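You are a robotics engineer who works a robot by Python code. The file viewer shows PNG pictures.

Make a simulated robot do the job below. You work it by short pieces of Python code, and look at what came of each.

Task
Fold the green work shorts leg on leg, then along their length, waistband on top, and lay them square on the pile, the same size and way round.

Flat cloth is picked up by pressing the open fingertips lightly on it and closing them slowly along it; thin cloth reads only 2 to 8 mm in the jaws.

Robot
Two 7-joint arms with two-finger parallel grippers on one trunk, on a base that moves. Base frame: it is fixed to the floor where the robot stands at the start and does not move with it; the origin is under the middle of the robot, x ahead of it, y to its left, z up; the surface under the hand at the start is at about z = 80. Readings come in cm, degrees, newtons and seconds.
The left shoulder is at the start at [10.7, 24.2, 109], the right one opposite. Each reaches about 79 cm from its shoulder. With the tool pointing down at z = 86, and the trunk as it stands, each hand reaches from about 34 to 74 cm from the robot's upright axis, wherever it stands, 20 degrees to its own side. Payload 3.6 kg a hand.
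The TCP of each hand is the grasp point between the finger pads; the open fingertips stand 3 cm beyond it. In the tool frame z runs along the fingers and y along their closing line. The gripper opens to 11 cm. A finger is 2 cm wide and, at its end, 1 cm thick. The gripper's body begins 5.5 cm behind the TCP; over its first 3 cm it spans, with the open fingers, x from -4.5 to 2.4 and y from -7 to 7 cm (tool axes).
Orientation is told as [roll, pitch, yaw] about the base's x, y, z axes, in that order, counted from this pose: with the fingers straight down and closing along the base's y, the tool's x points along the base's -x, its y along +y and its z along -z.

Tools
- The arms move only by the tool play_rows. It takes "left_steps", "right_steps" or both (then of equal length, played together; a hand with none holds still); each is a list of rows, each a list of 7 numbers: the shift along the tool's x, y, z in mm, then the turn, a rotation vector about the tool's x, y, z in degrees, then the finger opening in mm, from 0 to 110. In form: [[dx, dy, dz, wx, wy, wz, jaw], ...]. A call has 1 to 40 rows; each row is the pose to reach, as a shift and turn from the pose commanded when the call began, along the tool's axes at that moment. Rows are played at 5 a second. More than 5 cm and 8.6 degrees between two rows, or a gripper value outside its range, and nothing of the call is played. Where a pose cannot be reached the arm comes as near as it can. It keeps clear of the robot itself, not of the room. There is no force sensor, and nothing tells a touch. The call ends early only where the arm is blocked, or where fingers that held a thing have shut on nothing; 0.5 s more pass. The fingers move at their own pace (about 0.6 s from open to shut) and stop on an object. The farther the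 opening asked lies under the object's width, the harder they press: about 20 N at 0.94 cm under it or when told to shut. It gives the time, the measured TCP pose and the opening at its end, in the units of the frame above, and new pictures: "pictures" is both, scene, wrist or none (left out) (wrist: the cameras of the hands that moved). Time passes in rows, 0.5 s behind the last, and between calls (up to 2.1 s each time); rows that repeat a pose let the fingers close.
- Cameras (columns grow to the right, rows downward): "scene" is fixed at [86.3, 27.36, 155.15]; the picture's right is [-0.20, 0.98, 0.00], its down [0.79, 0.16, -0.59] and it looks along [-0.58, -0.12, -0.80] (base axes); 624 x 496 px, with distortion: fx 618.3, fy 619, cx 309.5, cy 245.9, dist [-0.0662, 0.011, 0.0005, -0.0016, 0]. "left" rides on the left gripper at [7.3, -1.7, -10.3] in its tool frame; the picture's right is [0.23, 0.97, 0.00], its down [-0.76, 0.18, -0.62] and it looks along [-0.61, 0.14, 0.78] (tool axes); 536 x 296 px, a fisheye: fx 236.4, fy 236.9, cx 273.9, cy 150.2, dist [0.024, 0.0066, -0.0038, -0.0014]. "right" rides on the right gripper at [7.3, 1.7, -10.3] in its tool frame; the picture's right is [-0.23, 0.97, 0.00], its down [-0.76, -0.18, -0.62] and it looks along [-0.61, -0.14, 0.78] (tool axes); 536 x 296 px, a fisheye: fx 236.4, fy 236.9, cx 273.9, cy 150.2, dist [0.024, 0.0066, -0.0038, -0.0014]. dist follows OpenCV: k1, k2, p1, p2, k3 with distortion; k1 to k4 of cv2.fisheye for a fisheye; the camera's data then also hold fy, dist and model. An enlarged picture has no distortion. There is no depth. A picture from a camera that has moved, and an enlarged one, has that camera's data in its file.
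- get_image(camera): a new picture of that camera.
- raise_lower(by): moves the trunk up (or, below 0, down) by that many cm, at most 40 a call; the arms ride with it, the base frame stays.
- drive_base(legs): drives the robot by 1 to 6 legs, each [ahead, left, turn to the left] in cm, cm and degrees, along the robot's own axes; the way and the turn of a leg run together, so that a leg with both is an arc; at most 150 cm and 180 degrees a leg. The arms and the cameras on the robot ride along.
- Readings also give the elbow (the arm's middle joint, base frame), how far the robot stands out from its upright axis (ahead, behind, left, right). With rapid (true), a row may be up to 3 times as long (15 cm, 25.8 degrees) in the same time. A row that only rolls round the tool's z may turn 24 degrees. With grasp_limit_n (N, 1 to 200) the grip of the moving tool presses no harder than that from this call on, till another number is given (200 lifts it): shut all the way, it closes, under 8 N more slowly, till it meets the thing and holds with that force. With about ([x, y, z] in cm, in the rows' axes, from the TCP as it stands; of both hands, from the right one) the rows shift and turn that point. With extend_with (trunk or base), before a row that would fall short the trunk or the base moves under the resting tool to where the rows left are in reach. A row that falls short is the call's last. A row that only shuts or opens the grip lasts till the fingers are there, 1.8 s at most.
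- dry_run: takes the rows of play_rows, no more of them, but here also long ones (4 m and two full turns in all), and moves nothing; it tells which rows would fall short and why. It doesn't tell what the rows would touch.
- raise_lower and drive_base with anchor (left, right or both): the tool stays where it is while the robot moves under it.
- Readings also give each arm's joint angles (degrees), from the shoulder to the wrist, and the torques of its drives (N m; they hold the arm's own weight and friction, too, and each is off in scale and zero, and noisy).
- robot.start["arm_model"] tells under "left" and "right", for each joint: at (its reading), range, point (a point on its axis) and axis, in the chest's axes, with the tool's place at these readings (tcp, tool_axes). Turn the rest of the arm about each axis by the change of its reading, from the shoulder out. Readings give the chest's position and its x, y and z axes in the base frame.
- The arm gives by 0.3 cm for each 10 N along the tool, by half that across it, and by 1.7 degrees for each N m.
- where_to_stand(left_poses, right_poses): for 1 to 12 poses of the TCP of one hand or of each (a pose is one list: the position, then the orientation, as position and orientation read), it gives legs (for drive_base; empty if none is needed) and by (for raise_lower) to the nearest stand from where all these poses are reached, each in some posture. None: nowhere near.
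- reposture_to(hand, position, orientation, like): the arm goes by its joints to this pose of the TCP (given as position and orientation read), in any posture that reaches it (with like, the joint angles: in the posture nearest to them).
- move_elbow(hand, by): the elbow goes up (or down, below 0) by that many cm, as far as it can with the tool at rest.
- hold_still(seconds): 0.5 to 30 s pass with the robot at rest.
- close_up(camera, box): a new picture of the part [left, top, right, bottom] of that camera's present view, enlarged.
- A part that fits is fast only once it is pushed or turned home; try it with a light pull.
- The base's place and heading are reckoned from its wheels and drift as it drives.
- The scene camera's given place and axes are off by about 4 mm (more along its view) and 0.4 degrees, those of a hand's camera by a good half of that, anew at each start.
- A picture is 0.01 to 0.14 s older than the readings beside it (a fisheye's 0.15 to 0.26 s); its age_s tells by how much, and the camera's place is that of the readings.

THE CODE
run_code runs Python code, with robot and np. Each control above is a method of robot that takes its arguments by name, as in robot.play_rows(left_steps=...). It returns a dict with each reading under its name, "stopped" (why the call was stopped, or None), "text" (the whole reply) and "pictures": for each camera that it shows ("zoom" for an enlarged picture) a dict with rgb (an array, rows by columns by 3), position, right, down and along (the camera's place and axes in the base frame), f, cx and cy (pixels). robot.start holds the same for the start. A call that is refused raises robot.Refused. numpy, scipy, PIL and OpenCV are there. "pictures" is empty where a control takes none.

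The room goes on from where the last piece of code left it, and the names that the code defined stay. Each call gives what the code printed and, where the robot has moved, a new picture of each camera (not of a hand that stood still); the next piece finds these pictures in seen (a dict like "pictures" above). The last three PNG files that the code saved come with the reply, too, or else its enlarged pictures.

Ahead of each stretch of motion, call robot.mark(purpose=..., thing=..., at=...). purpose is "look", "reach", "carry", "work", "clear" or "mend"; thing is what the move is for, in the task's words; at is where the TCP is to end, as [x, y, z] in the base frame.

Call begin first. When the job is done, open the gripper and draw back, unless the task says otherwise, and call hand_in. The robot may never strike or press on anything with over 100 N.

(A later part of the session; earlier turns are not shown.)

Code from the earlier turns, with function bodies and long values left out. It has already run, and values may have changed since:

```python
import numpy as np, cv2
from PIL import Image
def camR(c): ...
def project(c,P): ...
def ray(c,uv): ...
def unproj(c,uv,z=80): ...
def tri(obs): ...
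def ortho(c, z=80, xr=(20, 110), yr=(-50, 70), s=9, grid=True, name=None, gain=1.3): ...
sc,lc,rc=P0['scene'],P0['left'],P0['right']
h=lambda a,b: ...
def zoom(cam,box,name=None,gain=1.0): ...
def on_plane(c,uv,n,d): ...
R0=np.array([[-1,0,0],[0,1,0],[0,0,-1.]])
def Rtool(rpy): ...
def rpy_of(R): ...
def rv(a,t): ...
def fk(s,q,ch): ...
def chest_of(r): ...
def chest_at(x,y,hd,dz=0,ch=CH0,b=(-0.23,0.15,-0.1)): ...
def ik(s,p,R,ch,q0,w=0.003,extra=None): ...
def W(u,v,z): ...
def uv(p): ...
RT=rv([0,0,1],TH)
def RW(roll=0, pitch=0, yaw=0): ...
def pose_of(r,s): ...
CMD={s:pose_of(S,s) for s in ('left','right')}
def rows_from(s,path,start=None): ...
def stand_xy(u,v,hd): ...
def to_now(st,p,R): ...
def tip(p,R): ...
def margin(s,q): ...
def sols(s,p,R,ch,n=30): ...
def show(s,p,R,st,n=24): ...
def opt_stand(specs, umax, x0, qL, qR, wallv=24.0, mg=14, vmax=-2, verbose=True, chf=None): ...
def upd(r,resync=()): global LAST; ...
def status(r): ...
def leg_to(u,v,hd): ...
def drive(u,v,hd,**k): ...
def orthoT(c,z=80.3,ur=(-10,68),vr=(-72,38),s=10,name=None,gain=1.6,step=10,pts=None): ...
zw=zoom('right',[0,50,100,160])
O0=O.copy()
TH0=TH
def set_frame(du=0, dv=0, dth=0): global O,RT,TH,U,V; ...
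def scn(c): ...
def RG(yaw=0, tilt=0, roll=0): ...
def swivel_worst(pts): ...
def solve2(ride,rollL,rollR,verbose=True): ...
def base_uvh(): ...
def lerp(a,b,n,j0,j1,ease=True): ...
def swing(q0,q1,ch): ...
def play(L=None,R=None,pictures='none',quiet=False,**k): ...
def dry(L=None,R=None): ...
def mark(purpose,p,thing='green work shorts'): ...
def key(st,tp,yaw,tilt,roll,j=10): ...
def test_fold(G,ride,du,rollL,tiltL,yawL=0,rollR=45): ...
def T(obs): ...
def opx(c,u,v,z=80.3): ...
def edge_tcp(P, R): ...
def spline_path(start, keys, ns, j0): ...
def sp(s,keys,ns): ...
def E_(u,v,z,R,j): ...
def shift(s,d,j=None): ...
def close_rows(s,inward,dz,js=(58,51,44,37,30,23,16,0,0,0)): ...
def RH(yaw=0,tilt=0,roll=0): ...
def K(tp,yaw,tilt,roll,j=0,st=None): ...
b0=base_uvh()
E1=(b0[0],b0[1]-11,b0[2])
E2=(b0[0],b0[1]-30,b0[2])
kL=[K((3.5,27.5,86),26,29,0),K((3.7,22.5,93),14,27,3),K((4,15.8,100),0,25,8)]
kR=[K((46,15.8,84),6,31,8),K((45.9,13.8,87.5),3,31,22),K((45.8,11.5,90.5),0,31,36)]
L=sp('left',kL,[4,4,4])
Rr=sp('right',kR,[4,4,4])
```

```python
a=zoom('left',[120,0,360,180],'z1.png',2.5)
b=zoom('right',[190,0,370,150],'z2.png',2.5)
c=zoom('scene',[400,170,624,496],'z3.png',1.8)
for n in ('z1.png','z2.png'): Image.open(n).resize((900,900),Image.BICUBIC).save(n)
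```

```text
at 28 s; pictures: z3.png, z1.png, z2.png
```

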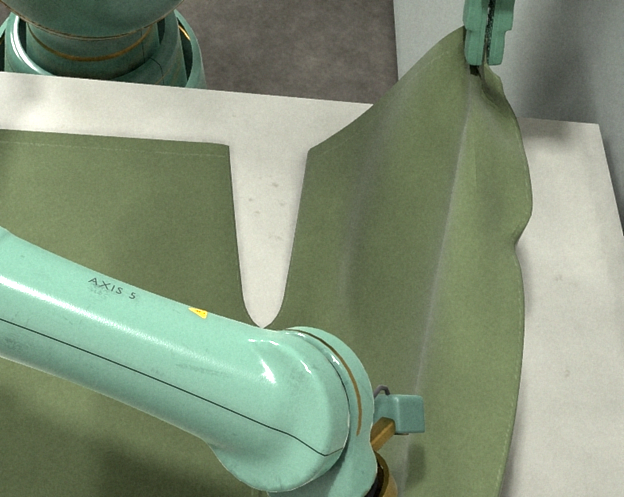

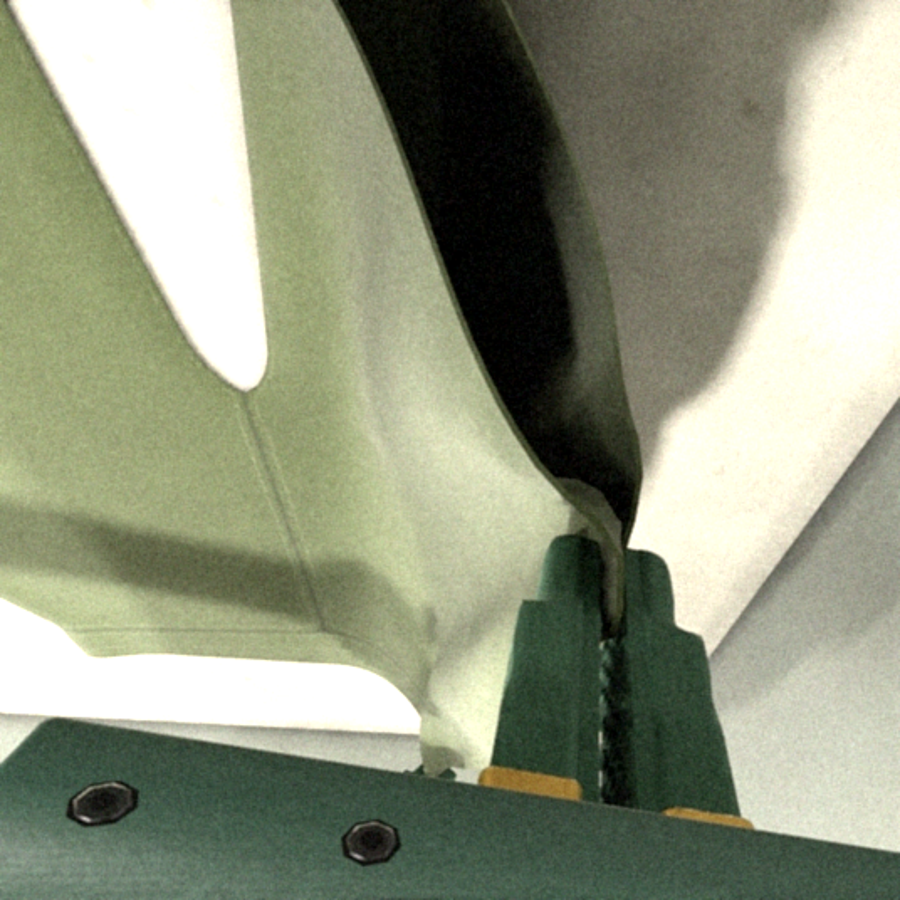

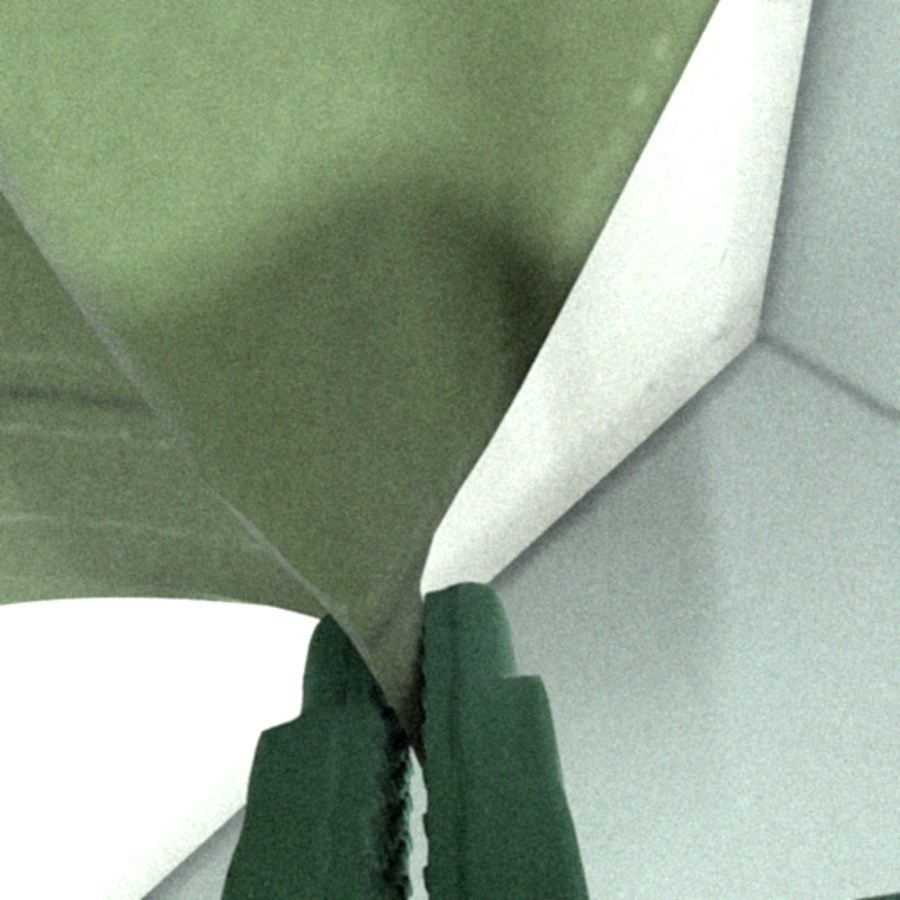

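```python
b0=base_uvh()
r=drive(b0[0],b0[1]-11,b0[2],anchor='right')
ok=r['stopped'] is None and r['left_opening']>0.15 and r['right_opening']>0.15
if ok: r=drive(b0[0],b0[1]-30,b0[2])
```

```text
leg [-9.5 -5.6  0. ]
t 31.0 stopped None
base uvh [-32.2 -33.9] 59.2 chest [8.19, -0.19, 109.46] out [80.0, 31.0, 30.0, 51.0]
left tcp [  2.63   4.53 102.65] tip [ 3.9   4.91 99.96] rpy [  8.9 -24.8  -3.7] err [0. 0. 0.] open 0.33 elbow [-31.  14. 112.] 
     q [108.8, 2.7, -75.6, 92.1, 109.0, -104.4, 60.4] tau [11.56, 0.85, 6.86, -0.31, -0.11, 0.01, 0.04]
right tcp [44.14 10.08 92.54] tip [45.67 11.6  90.45] rpy [ 40.2 -24.5 -19.2] err [0. 0. 0.] open 0.49 elbow [ 24. -26. 108.] 
     q [102.9, 45.5, -94.5, 59.7, -131.1, 54.3, -97.9] tau [21.35, 0.49, 5.9, -0.85, -0.53, -0.59, -0.04]
leg [-16.1  -9.8   0.4]
t 32.9 stopped None
base uvh [-32.1 -52.4] 60.1 chest [9.63, -18.67, 109.42] out [80.0, 30.0, 30.0, 51.0]
left tcp [  2.32 -13.71 102.59] tip [  3.59 -13.32  99.9 ] rpy [  8.8 -24.8  -3. ] err [0. 0. 0.] open 0.33 elbow [-31.  -5. 112.] 
     q [108.8, 2.6, -75.6, 92.0, 109.0, -104.4, 60.4] tau [11.3, 0.56, 7.13, -0.42, -0.04, 0.09, 0.03]
right tcp [43.74 -7.71 92.46] tip [45.25 -6.18 90.37] rpy [ 40.1 -24.5 -18.5] err [0. 0. 0.] open 0.49 elbow [ 24. -44. 108.] 
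     q [102.9, 45.5, -94.5, 59.7, -131.1, 54.3, -97.9] tau [21.87, 0.8, 5.55, -0.95, -0.61, -0.42, 0.03]
at 33 s; pictures: scene, right, left
```

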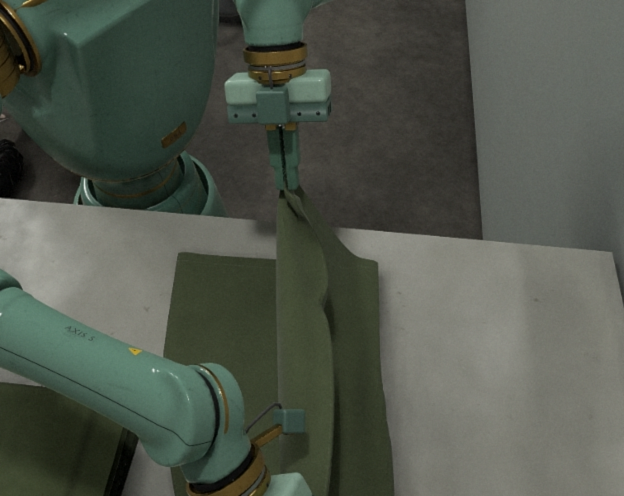

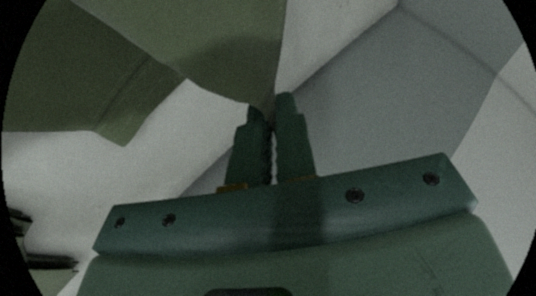

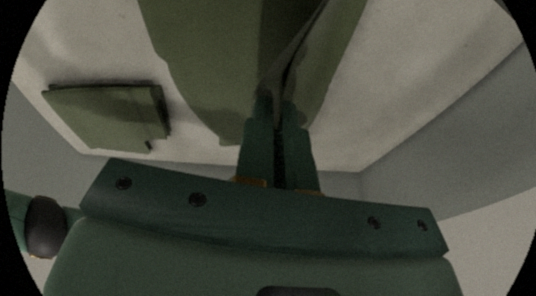

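```python
P6=seen
a=zoom('left',[120,0,400,170]); orthoT(a,z=80.4,ur=(-10,60),vr=(-45,15),s=12,name='z1.png',step=5,gain=2)
zp=zoom('left',[36,72,180,165]); orthoT(zp,z=82.3,ur=(15,62),vr=(-68,-20),s=16,name='z2.png',step=5,gain=2)
c=zoom('scene',[230,170,430,400],'z3.png',1.8)
```

```text
at 34 s; pictures: z1.png, z2.png, z3.png
```

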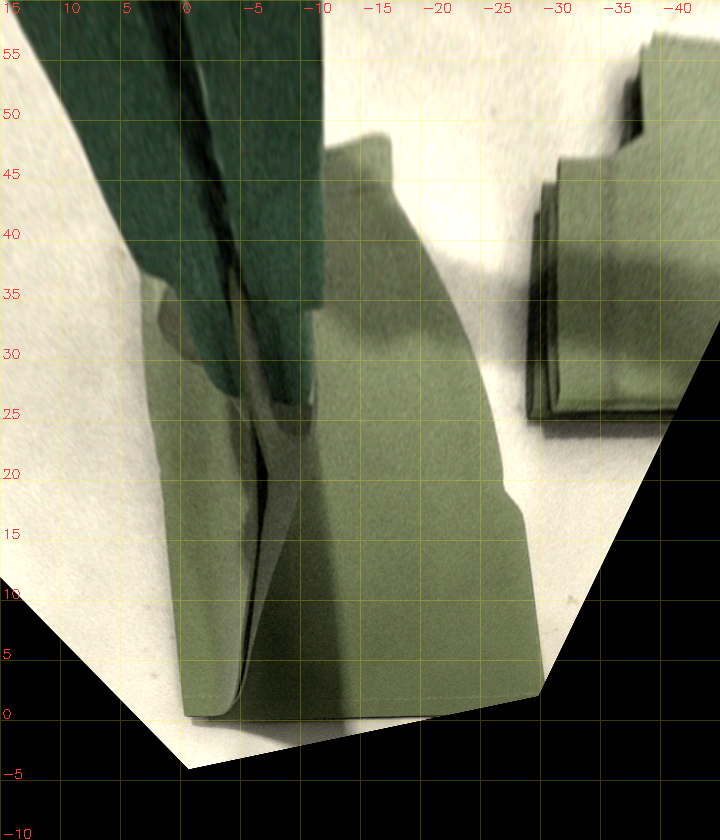

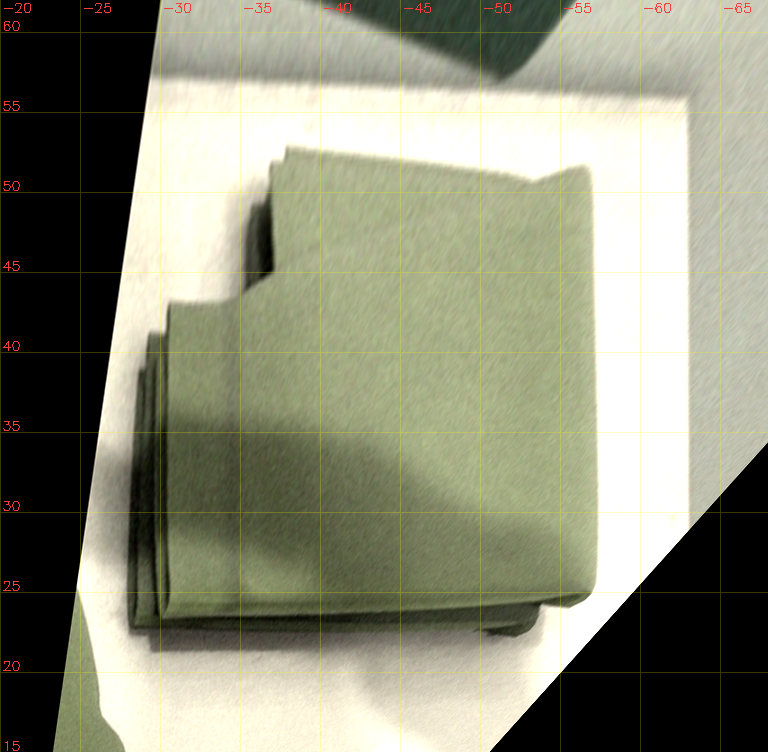

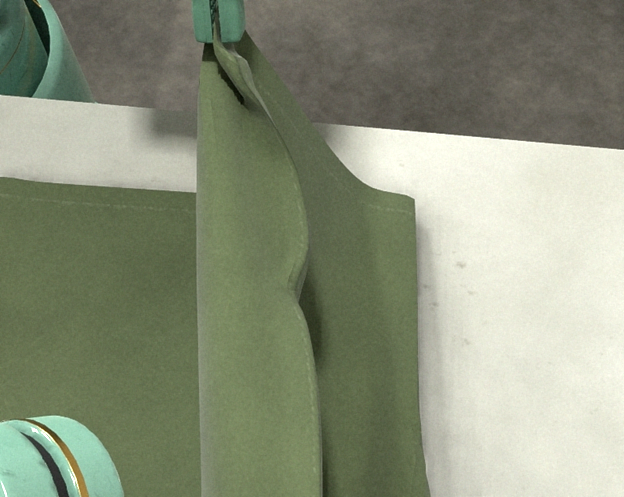

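```python
orthoT(P6['right'],z=80.8,ur=(25,65),vr=(-45,10),s=16,name='z1.png',step=5,gain=2)
zh=zoom('left',[130,0,400,20],'z3.png',2); orthoT(zh,z=80.4,ur=(-10,25),vr=(-40,10),s=18,name='z2.png',step=5,gain=2)
```

```text
at 34 s; pictures: z1.png, z3.png, z2.png
```

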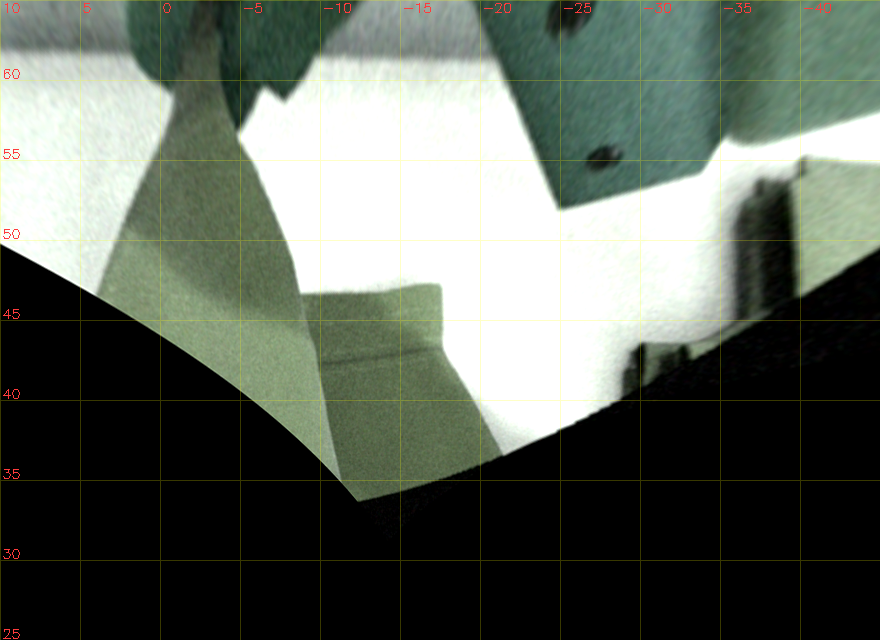

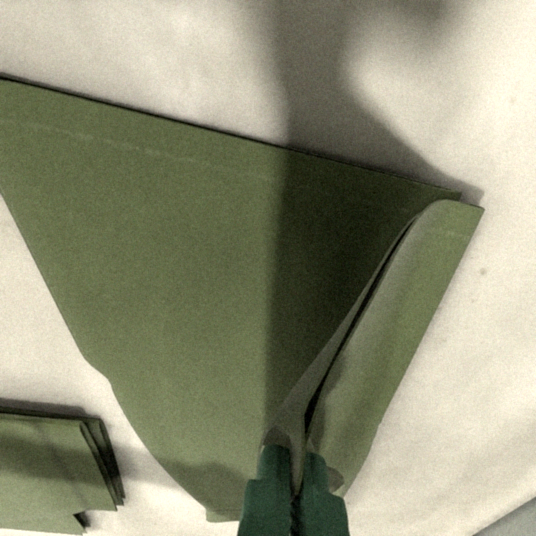

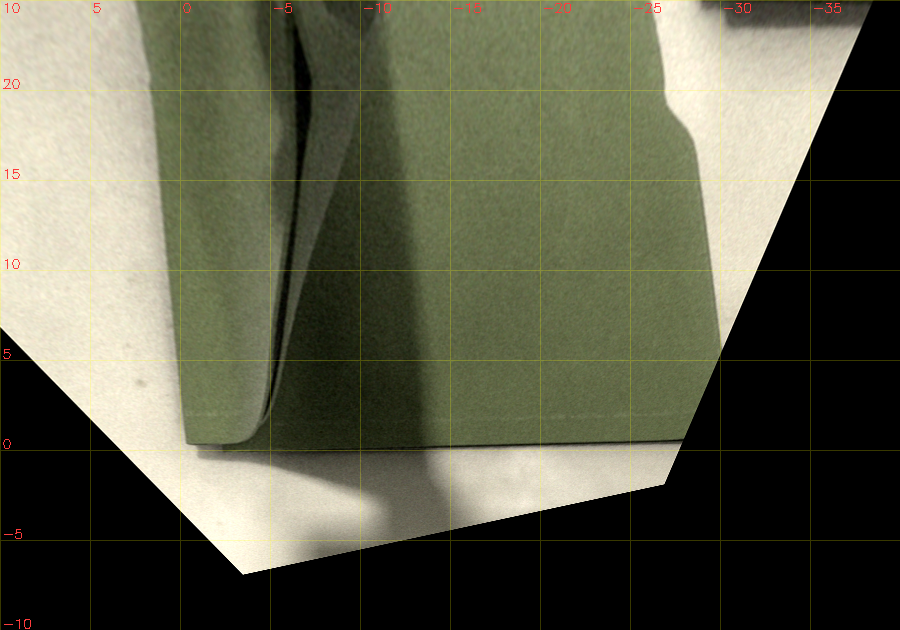

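```python
kL=[K((4.1,-21.5,92.5),-10,23,20),K((4.6,-26.8,83.2),-18,20,28)]
kR=[K((45.3,-10.2,87.2),-3,31,42),K((45.4,-12.9,83.6),-5,31,46)]
L=sp('left',kL,[5,6]); Rr=sp('right',kR,[5,6])
if dry(L,Rr).startswith('every'):
    mark('work',L[-1][0]); r=play(L,Rr)
```

```text
every row is in reach
t 36.3 stopped None
base uvh [-32.1 -52.4] 60.1 chest [9.62, -18.75, 109.44] out [74.0, 30.0, 31.0, 56.0]
left tcp [  3.22 -27.75  85.64] tip [  4.61 -26.81  83.15] rpy [ 29.5 -17.6 -27.8] err [ 0.01 -0.   -0.05] open 0.33 elbow [-24. -11. 105.] 
     q [97.1, -15.7, -99.5, 100.1, 80.0, -102.9, 69.0] tau [8.4, -0.61, 6.58, 0.44, -0.22, -0.17, 0.02]
right tcp [ 43.65 -14.72  85.49] tip [ 45.36 -13.02  83.7 ] rpy [ 50.4 -20.9 -28.7] err [-0.05 -0.11  0.1 ] open 0.49 elbow [ 25. -52. 104.] 
     q [89.8, 59.6, -91.3, 78.4, -154.2, 43.9, -63.7] tau [17.46, 2.73, 6.57, -0.37, -0.47, -0.26, -0.04]
at 36 s; pictures: scene, right, left
```

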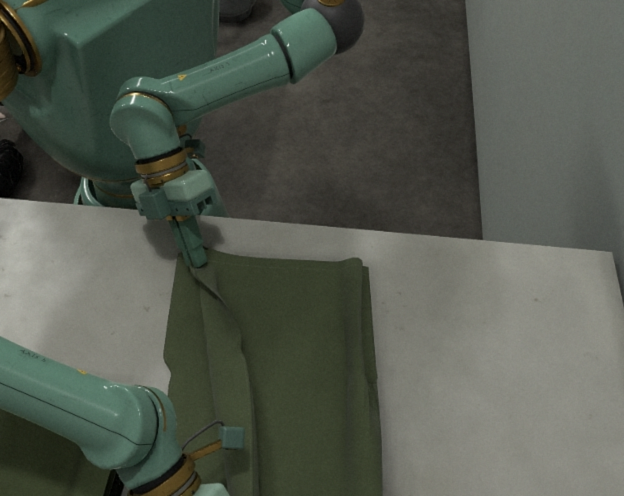

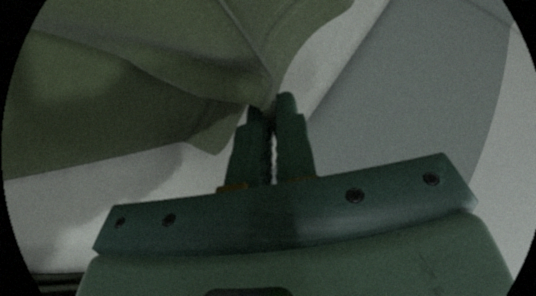

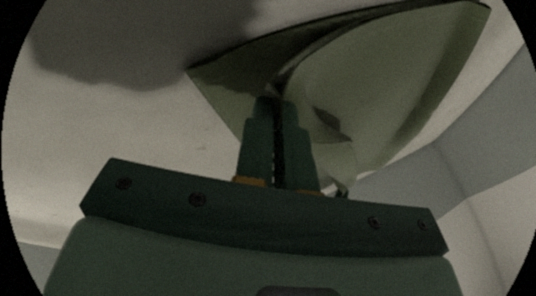

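```python
c=zoom('scene',[140,220,400,496]); orthoT(scn(c),z=81,ur=(-8,38),vr=(-38,10),s=18,name='z1.png',step=5,gain=2)
a=zoom('left',[170,0,500,200],'z2.png',2.5)
b=zoom('right',[150,0,380,170],'z3.png',2.5)
for n in ('z2.png','z3.png'): Image.open(n).resize((900,900),Image.BICUBIC).save(n)
```

```text
at 36 s; pictures: z1.png, z2.png, z3.png
```

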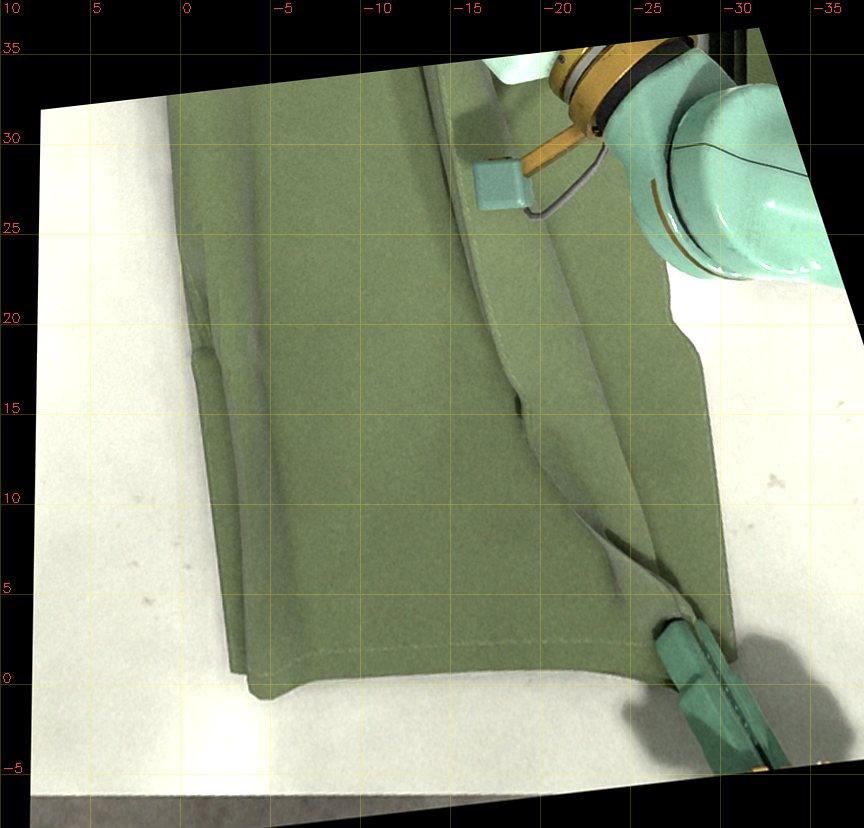

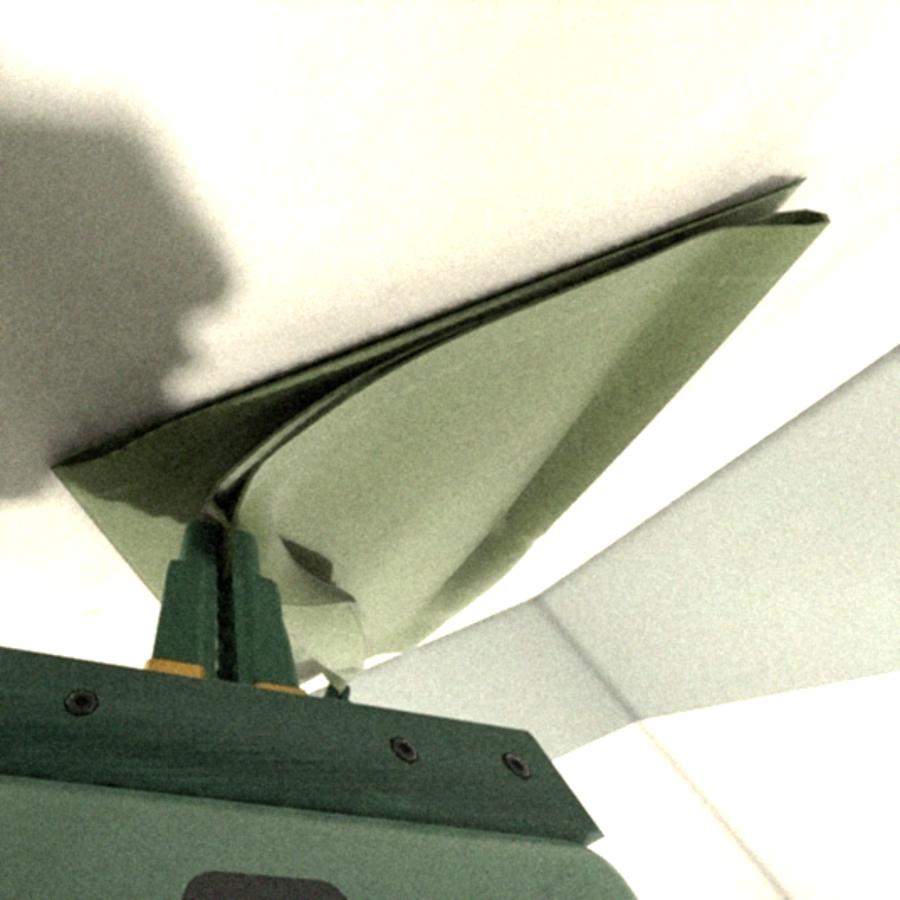

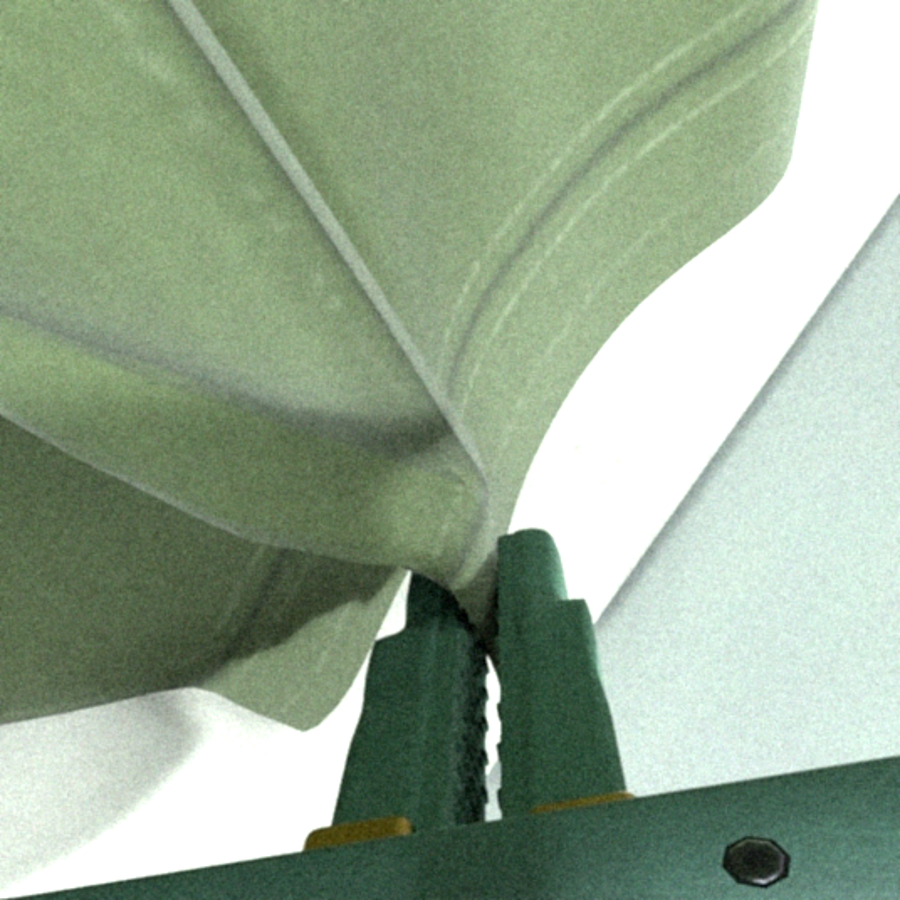

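```python
f=536/900
print(uv(b['position']))
for n,px,z in (('lower corner',(305,728),81.2),('lower kink',(195,688),80.3),('lower seam end',(380,640),80.8),('fold corner',(790,165),81.5),('fold corner',(790,165),82.5),('band seam at fold',(812,5),81.5),('waist edge low',(660,285),81.0),('waist edge',(560,410),81.5)):
    print(n,uv(unproj(b,[(px[0]*f,px[1]*f)],z)).round(1))
b2=zoom('right',[120,0,420,170]); orthoT(b2,z=81.3,ur=(25,58),vr=(-28,10),s=22,name='z1.png',step=5,gain=2.2)
b3=zoom('right',[235,70,315,150],'z2.png',2.5)
```

```text
[ 31.85088212 -16.07182019  90.26      ]
lower corner [[ 46.6 -17.6  81.2]]
lower kink [[ 43.9 -18.   80.3]]
lower seam end [[ 47.7 -14.9  80.8]]
fold corner [[49.7  3.1 81.5]]
fold corner [[47.6  0.9 82.5]]
band seam at fold [[45.7  3.1 81.5]]
waist edge low [[48.4 -2.7 81. ]]
waist edge [[47.1 -7.8 81.5]]
at 36 s; pictures: z1.png, z2.png
```

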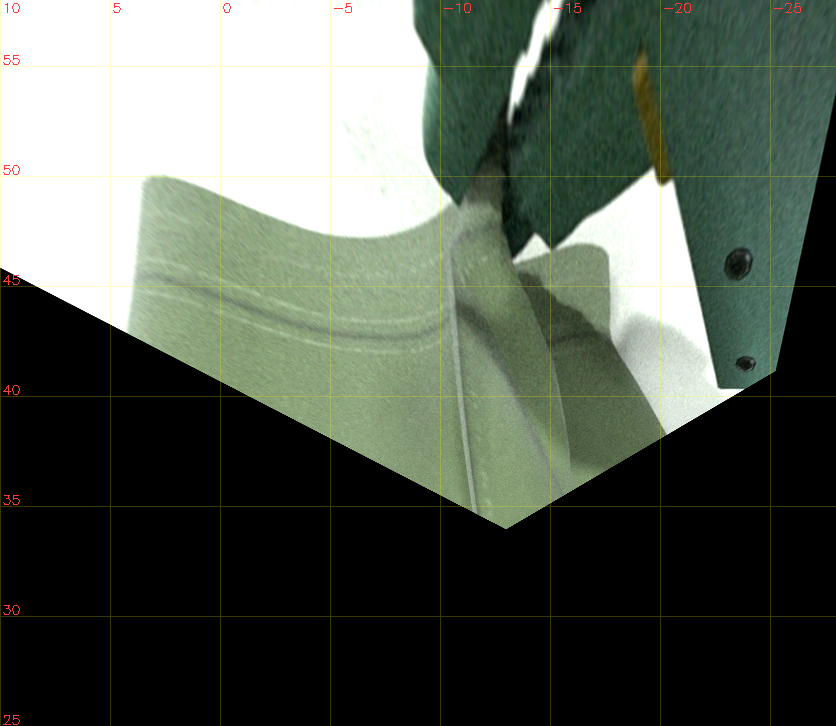

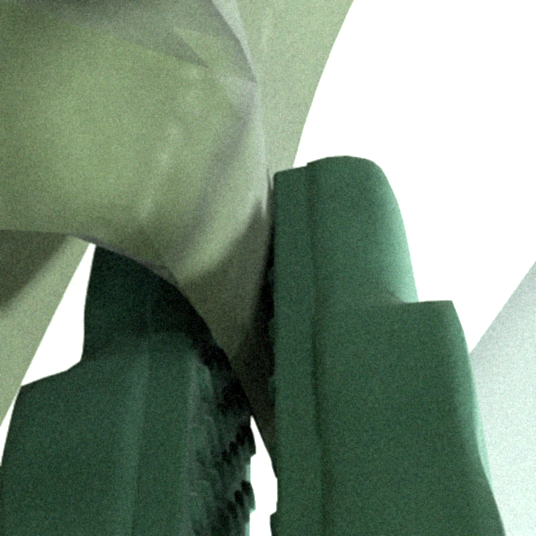

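```python
L=[K((4.8,-26.9,82.8),-18,19,30),K((4.9,-26.9,82.6),-18,18,31),K((4.9,-26.9,82.6),-18,18,31,26),K((4.9,-26.9,82.6),-18,18,31,26),
   K((4.6,-27.8,83.3),-18,18,31,26),K((4.2,-29.3,84.7),-17,17,29,26),K((4.0,-30.5,86.8),-15,16,25,26),K((4.5,-30.5,89.5),-12,15,20,26),K((5.5,-29.5,91.5),-10,14,14,26)]
Rr=[K((45.3,-13.7,83.3),-5,31,47),K((45.2,-14.3,83.0),-5,31,48),K((45.2,-14.3,83.0),-5,31,48,26),K((45.2,-14.3,83.0),-5,31,48,26),
   K((45.0,-15.5,83.6),-5,31,48,26),K((44.6,-17.5,84.8),-5,31,46,26),K((44.2,-19.7,86.8),-5,31,42,26),K((43.8,-21,89.5),-5,30,36,26),K((43.5,-21.5,91.5),-5,28,30,26)]
if dry(L,Rr).startswith('every'):
    mark('clear',L[-1][0]); r=play(L,Rr)
```

```text
every row is in reach
t 43.6 stopped None
base uvh [-32.1 -52.4] 60.1 chest [9.62, -18.77, 109.44] out [66.0, 30.0, 31.0, 59.0]
left tcp [  4.64 -30.09  94.34] tip [  5.48 -29.53  91.52] rpy [ 14.3 -13.7 -13.4] err [-0.03 -0.03  0.02] open 2.62 elbow [-22. -14. 110.] 
     q [105.3, -21.5, -84.8, 87.7, 108.2, -112.5, 73.2] tau [8.47, 0.18, 6.27, -0.18, -0.27, -0.11, 0.1]
right tcp [ 41.88 -22.83  93.9 ] tip [ 43.4  -21.64  91.6 ] rpy [ 33.1 -24.  -19.7] err [-0.1  -0.14  0.11] open 2.59 elbow [ 25. -59. 109.] 
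     q [104.7, 71.7, -91.7, 93.2, -140.1, 71.9, -97.6] tau [13.48, -0.45, 6.7, -0.44, -0.58, -0.28, -0.01]
at 44 s; pictures: scene, right, left
```

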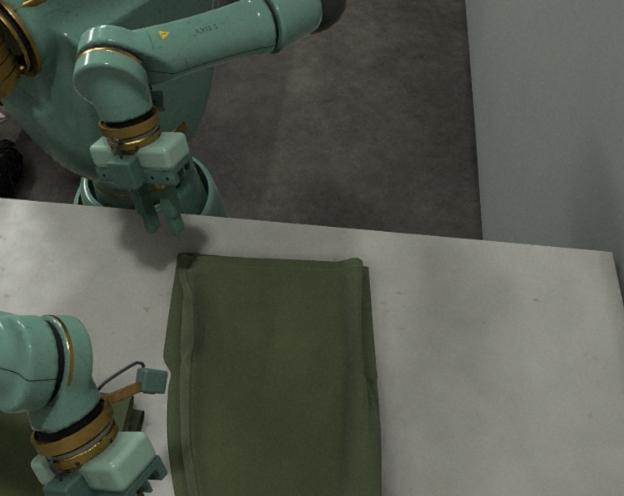

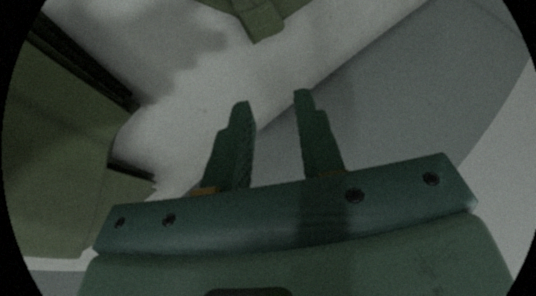

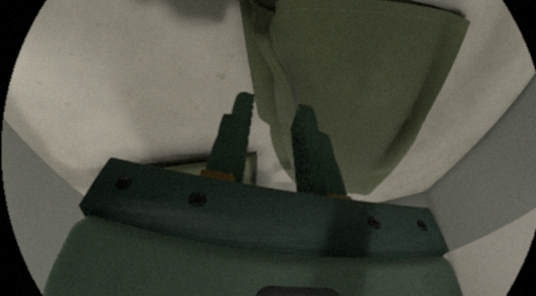

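```python
P7=seen
c=zoom('scene',[140,220,400,496]); orthoT(scn(c),z=81,ur=(-8,38),vr=(-38,10),s=18,name='z1.png',step=5,gain=2)
a=zoom('left',[220,0,340,120],'z2.png',2.5)
b=zoom('right',[190,0,330,60],'z3.png',2.5)
for n in ('z2.png','z3.png'): Image.open(n).resize((900,900),Image.BICUBIC).save(n)
```

```text
at 44 s; pictures: z1.png, z2.png, z3.png
```

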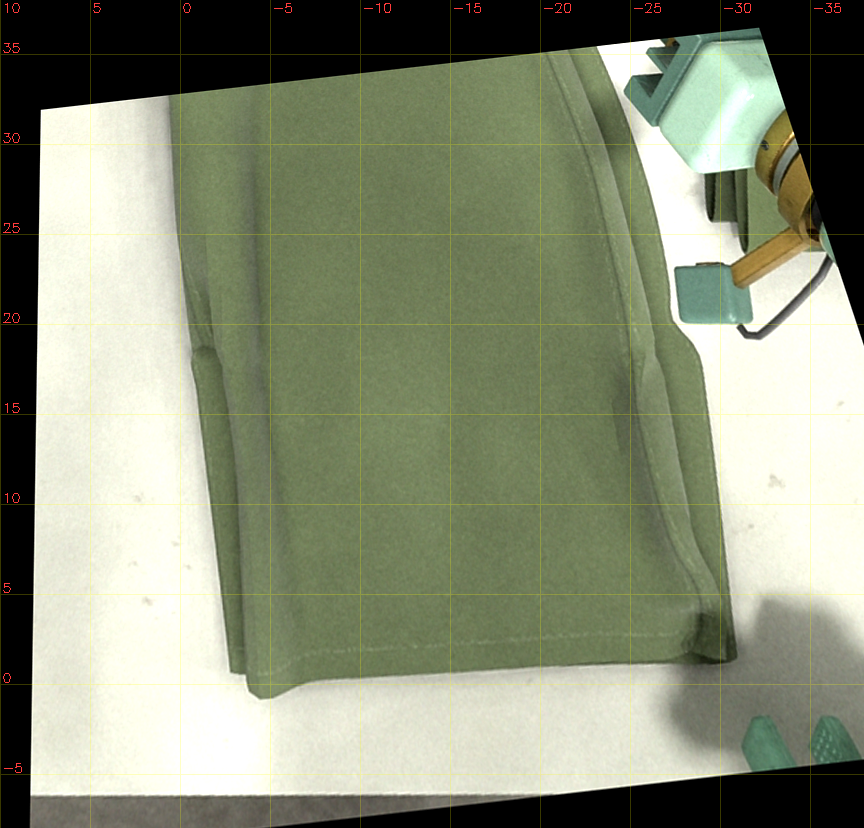

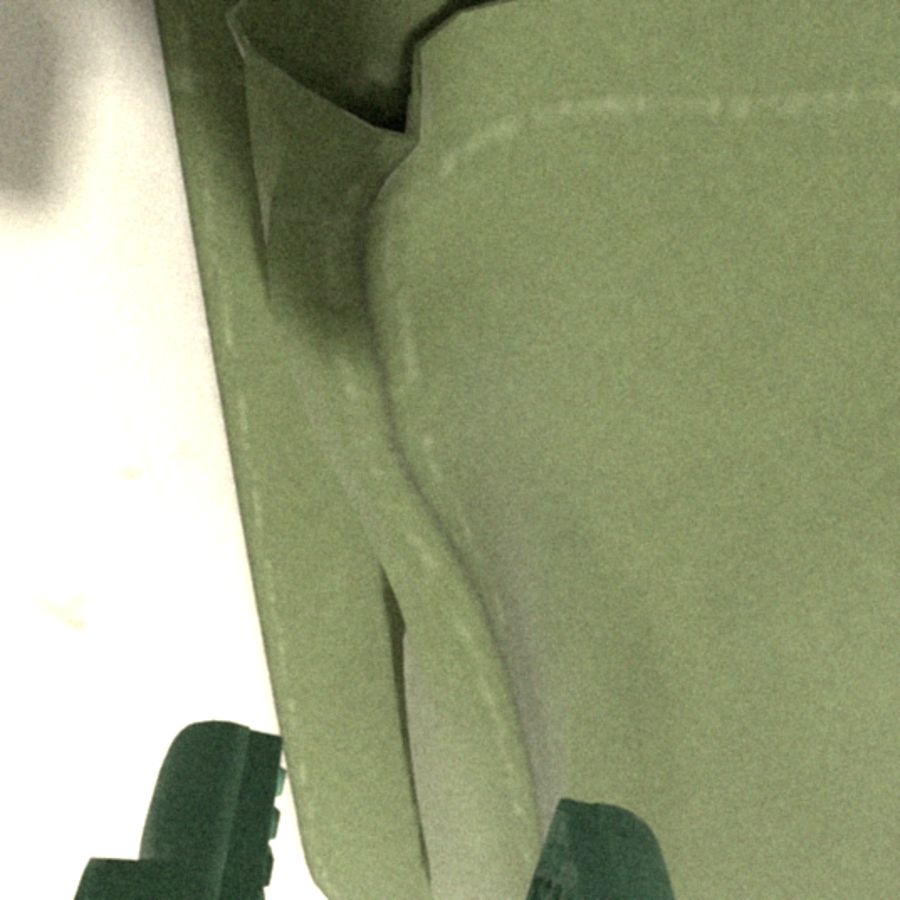

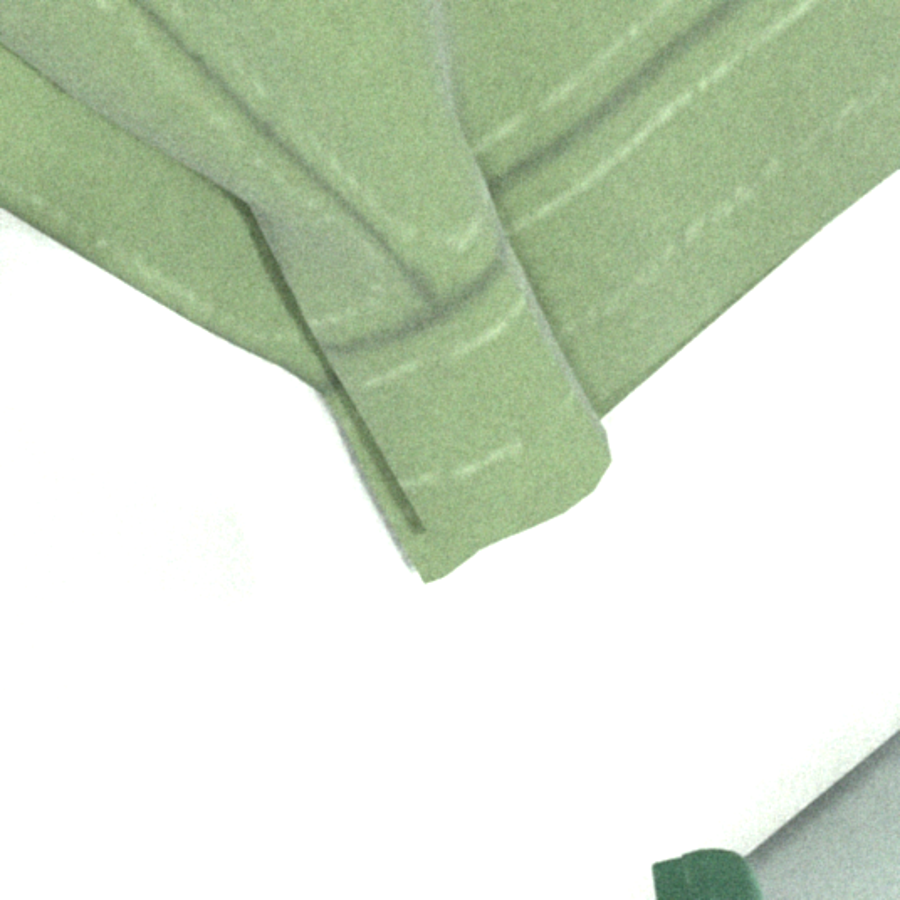

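```python
a=zoom('left',[225,0,480,40],'z1.png',2.2)
a2=zoom('left',[240,60,400,200],'z2.png',2.2)
b=zoom('right',[0,20,180,270],'z3.png',2.2)
for n in ('z1.png','z2.png','z3.png'): Image.open(n).resize((900,900),Image.BICUBIC).save(n)
```

```text
at 44 s; pictures: z1.png, z2.png, z3.png
```

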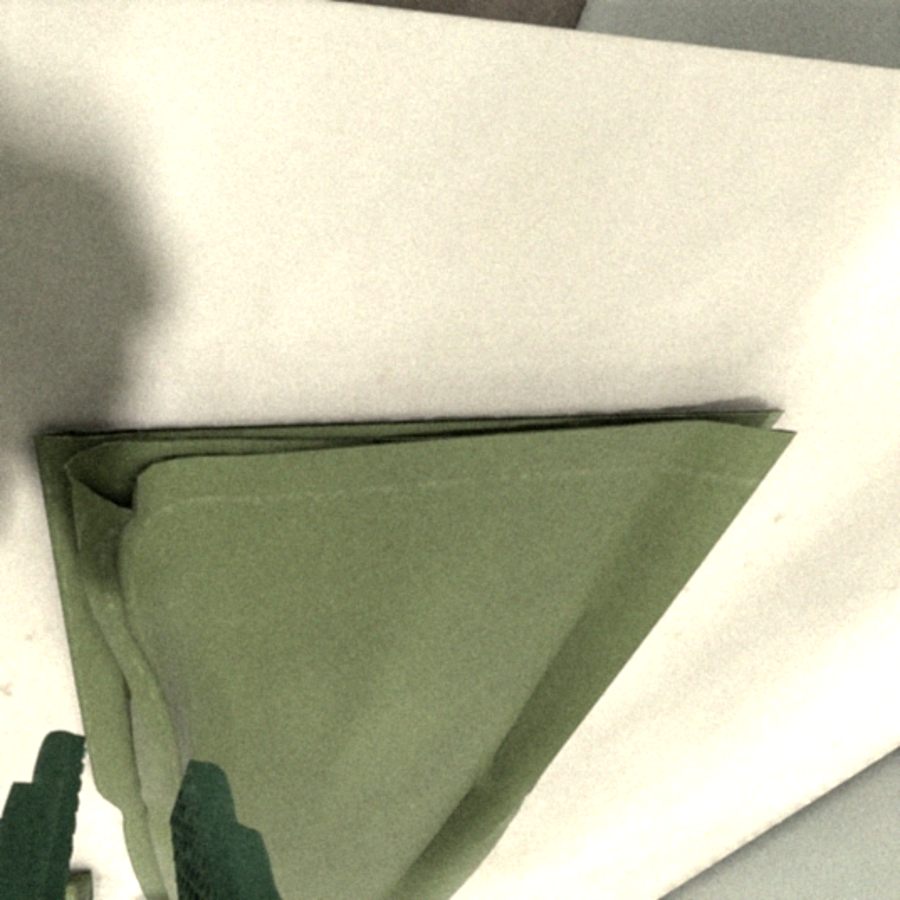

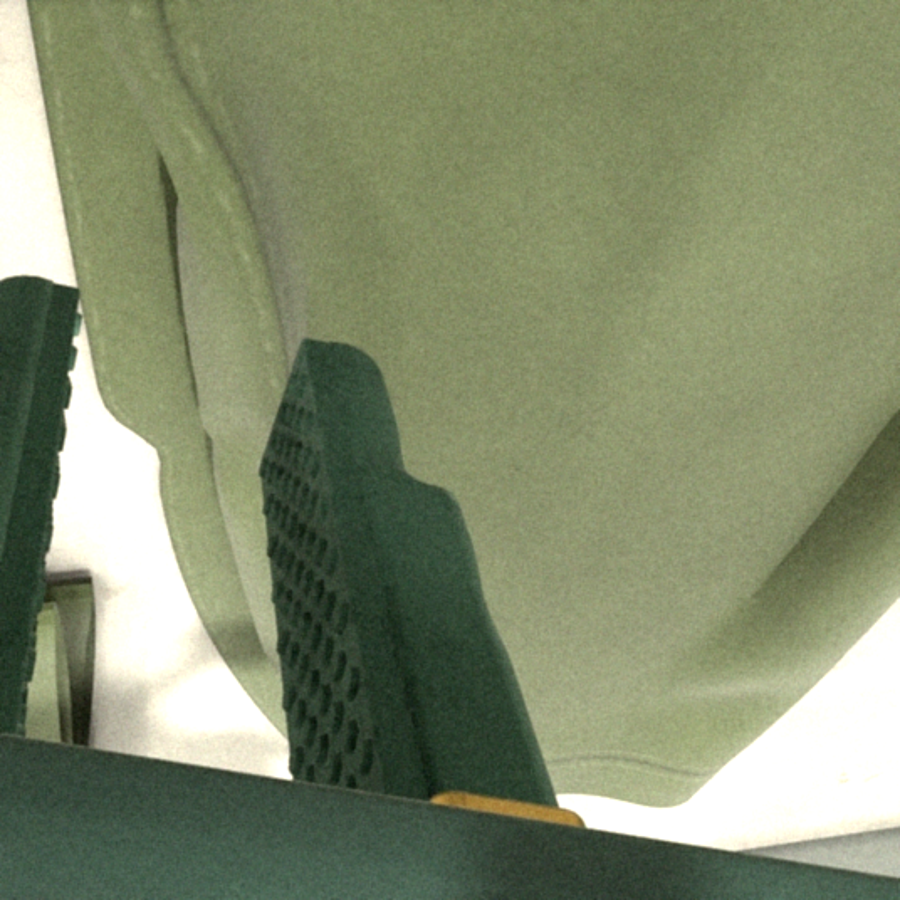

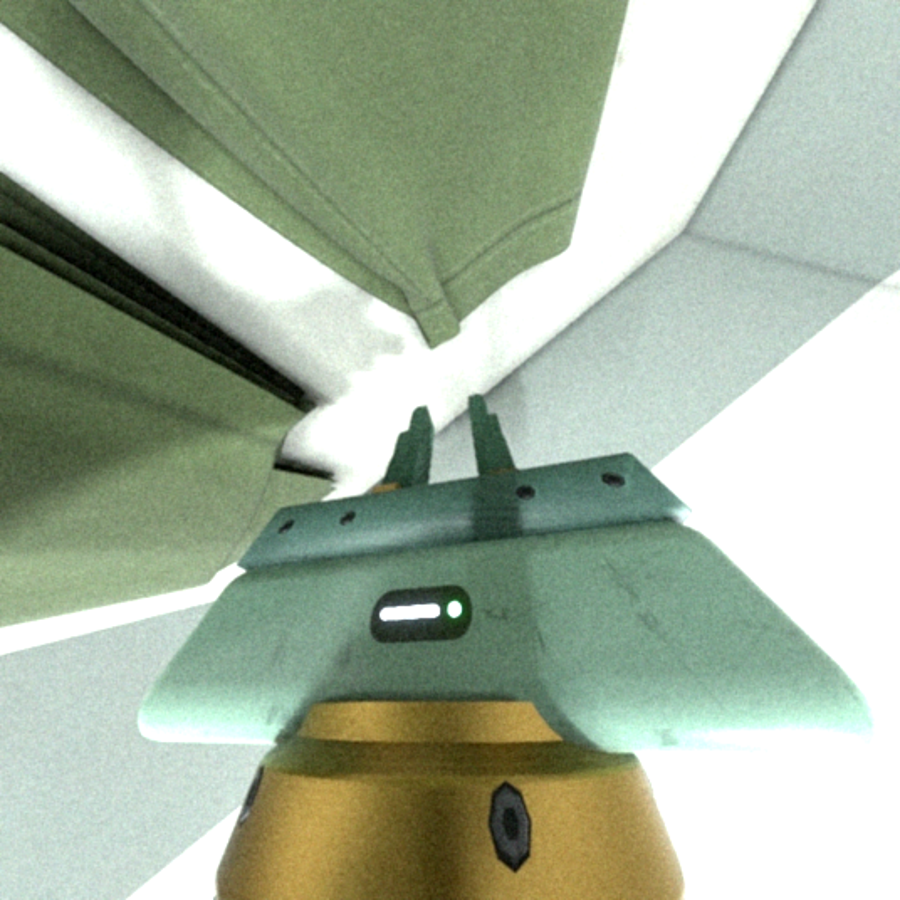

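```python
# pile in 3D: scene (true frame) + first left picture; the frame was then O0/TH0
U0=np.array([np.cos(TH0),np.sin(TH0),0]); V0=np.array([-np.sin(TH0),np.cos(TH0),0])
def uv0(p): p=np.asarray(p,float); return np.stack([(p-O0)@U0,(p-O0)@V0,p[...,2]],-1)
Image.fromarray(np.clip(zp['rgb']*1.8,0,255).astype(np.uint8)).resize((1072,1072),Image.BICUBIC).save('z1.png')
print('bag scene floor',uv0(unproj(sc,[(18,190),(22,160),(5,142)],0)).round())
print('bag scene z20',uv0(unproj(sc,[(18,190),(22,160),(5,142)],20)).round())
print('bag right cam',[uv0(unproj(rc,[(87,5),(80,14),(55,10)],z)).round().tolist() for z in (0,20)])
print('shelf leg',uv0(unproj(sc,[(120,152)],0)).round())
orthoT(zw,z=0,ur=(-110,40),vr=(-160,0),s=5,name='z2.png',gain=2.5)
zq=zoom('left',[0,0,120,110],'z3.png',2.5)
```

```text
bag scene floor [[ -74. -119.    0.]
 [ -87. -124.    0.]
 [ -95. -134.    0.]]
bag scene z20 [[ -57. -105.   20.]
 [ -69. -108.   20.]
 [ -76. -117.   20.]]
bag right cam [[[-49.0, -125.0, 0.0], [-48.0, -133.0, -0.0], [-63.0, -150.0, 0.0]], [[-43.0, -109.0, 20.0], [-41.0, -115.0, 20.0], [-54.0, -130.0, 20.0]]]
shelf leg [[-95. -90.   0.]]
at 44 s; pictures: z1.png, z2.png, z3.png
```

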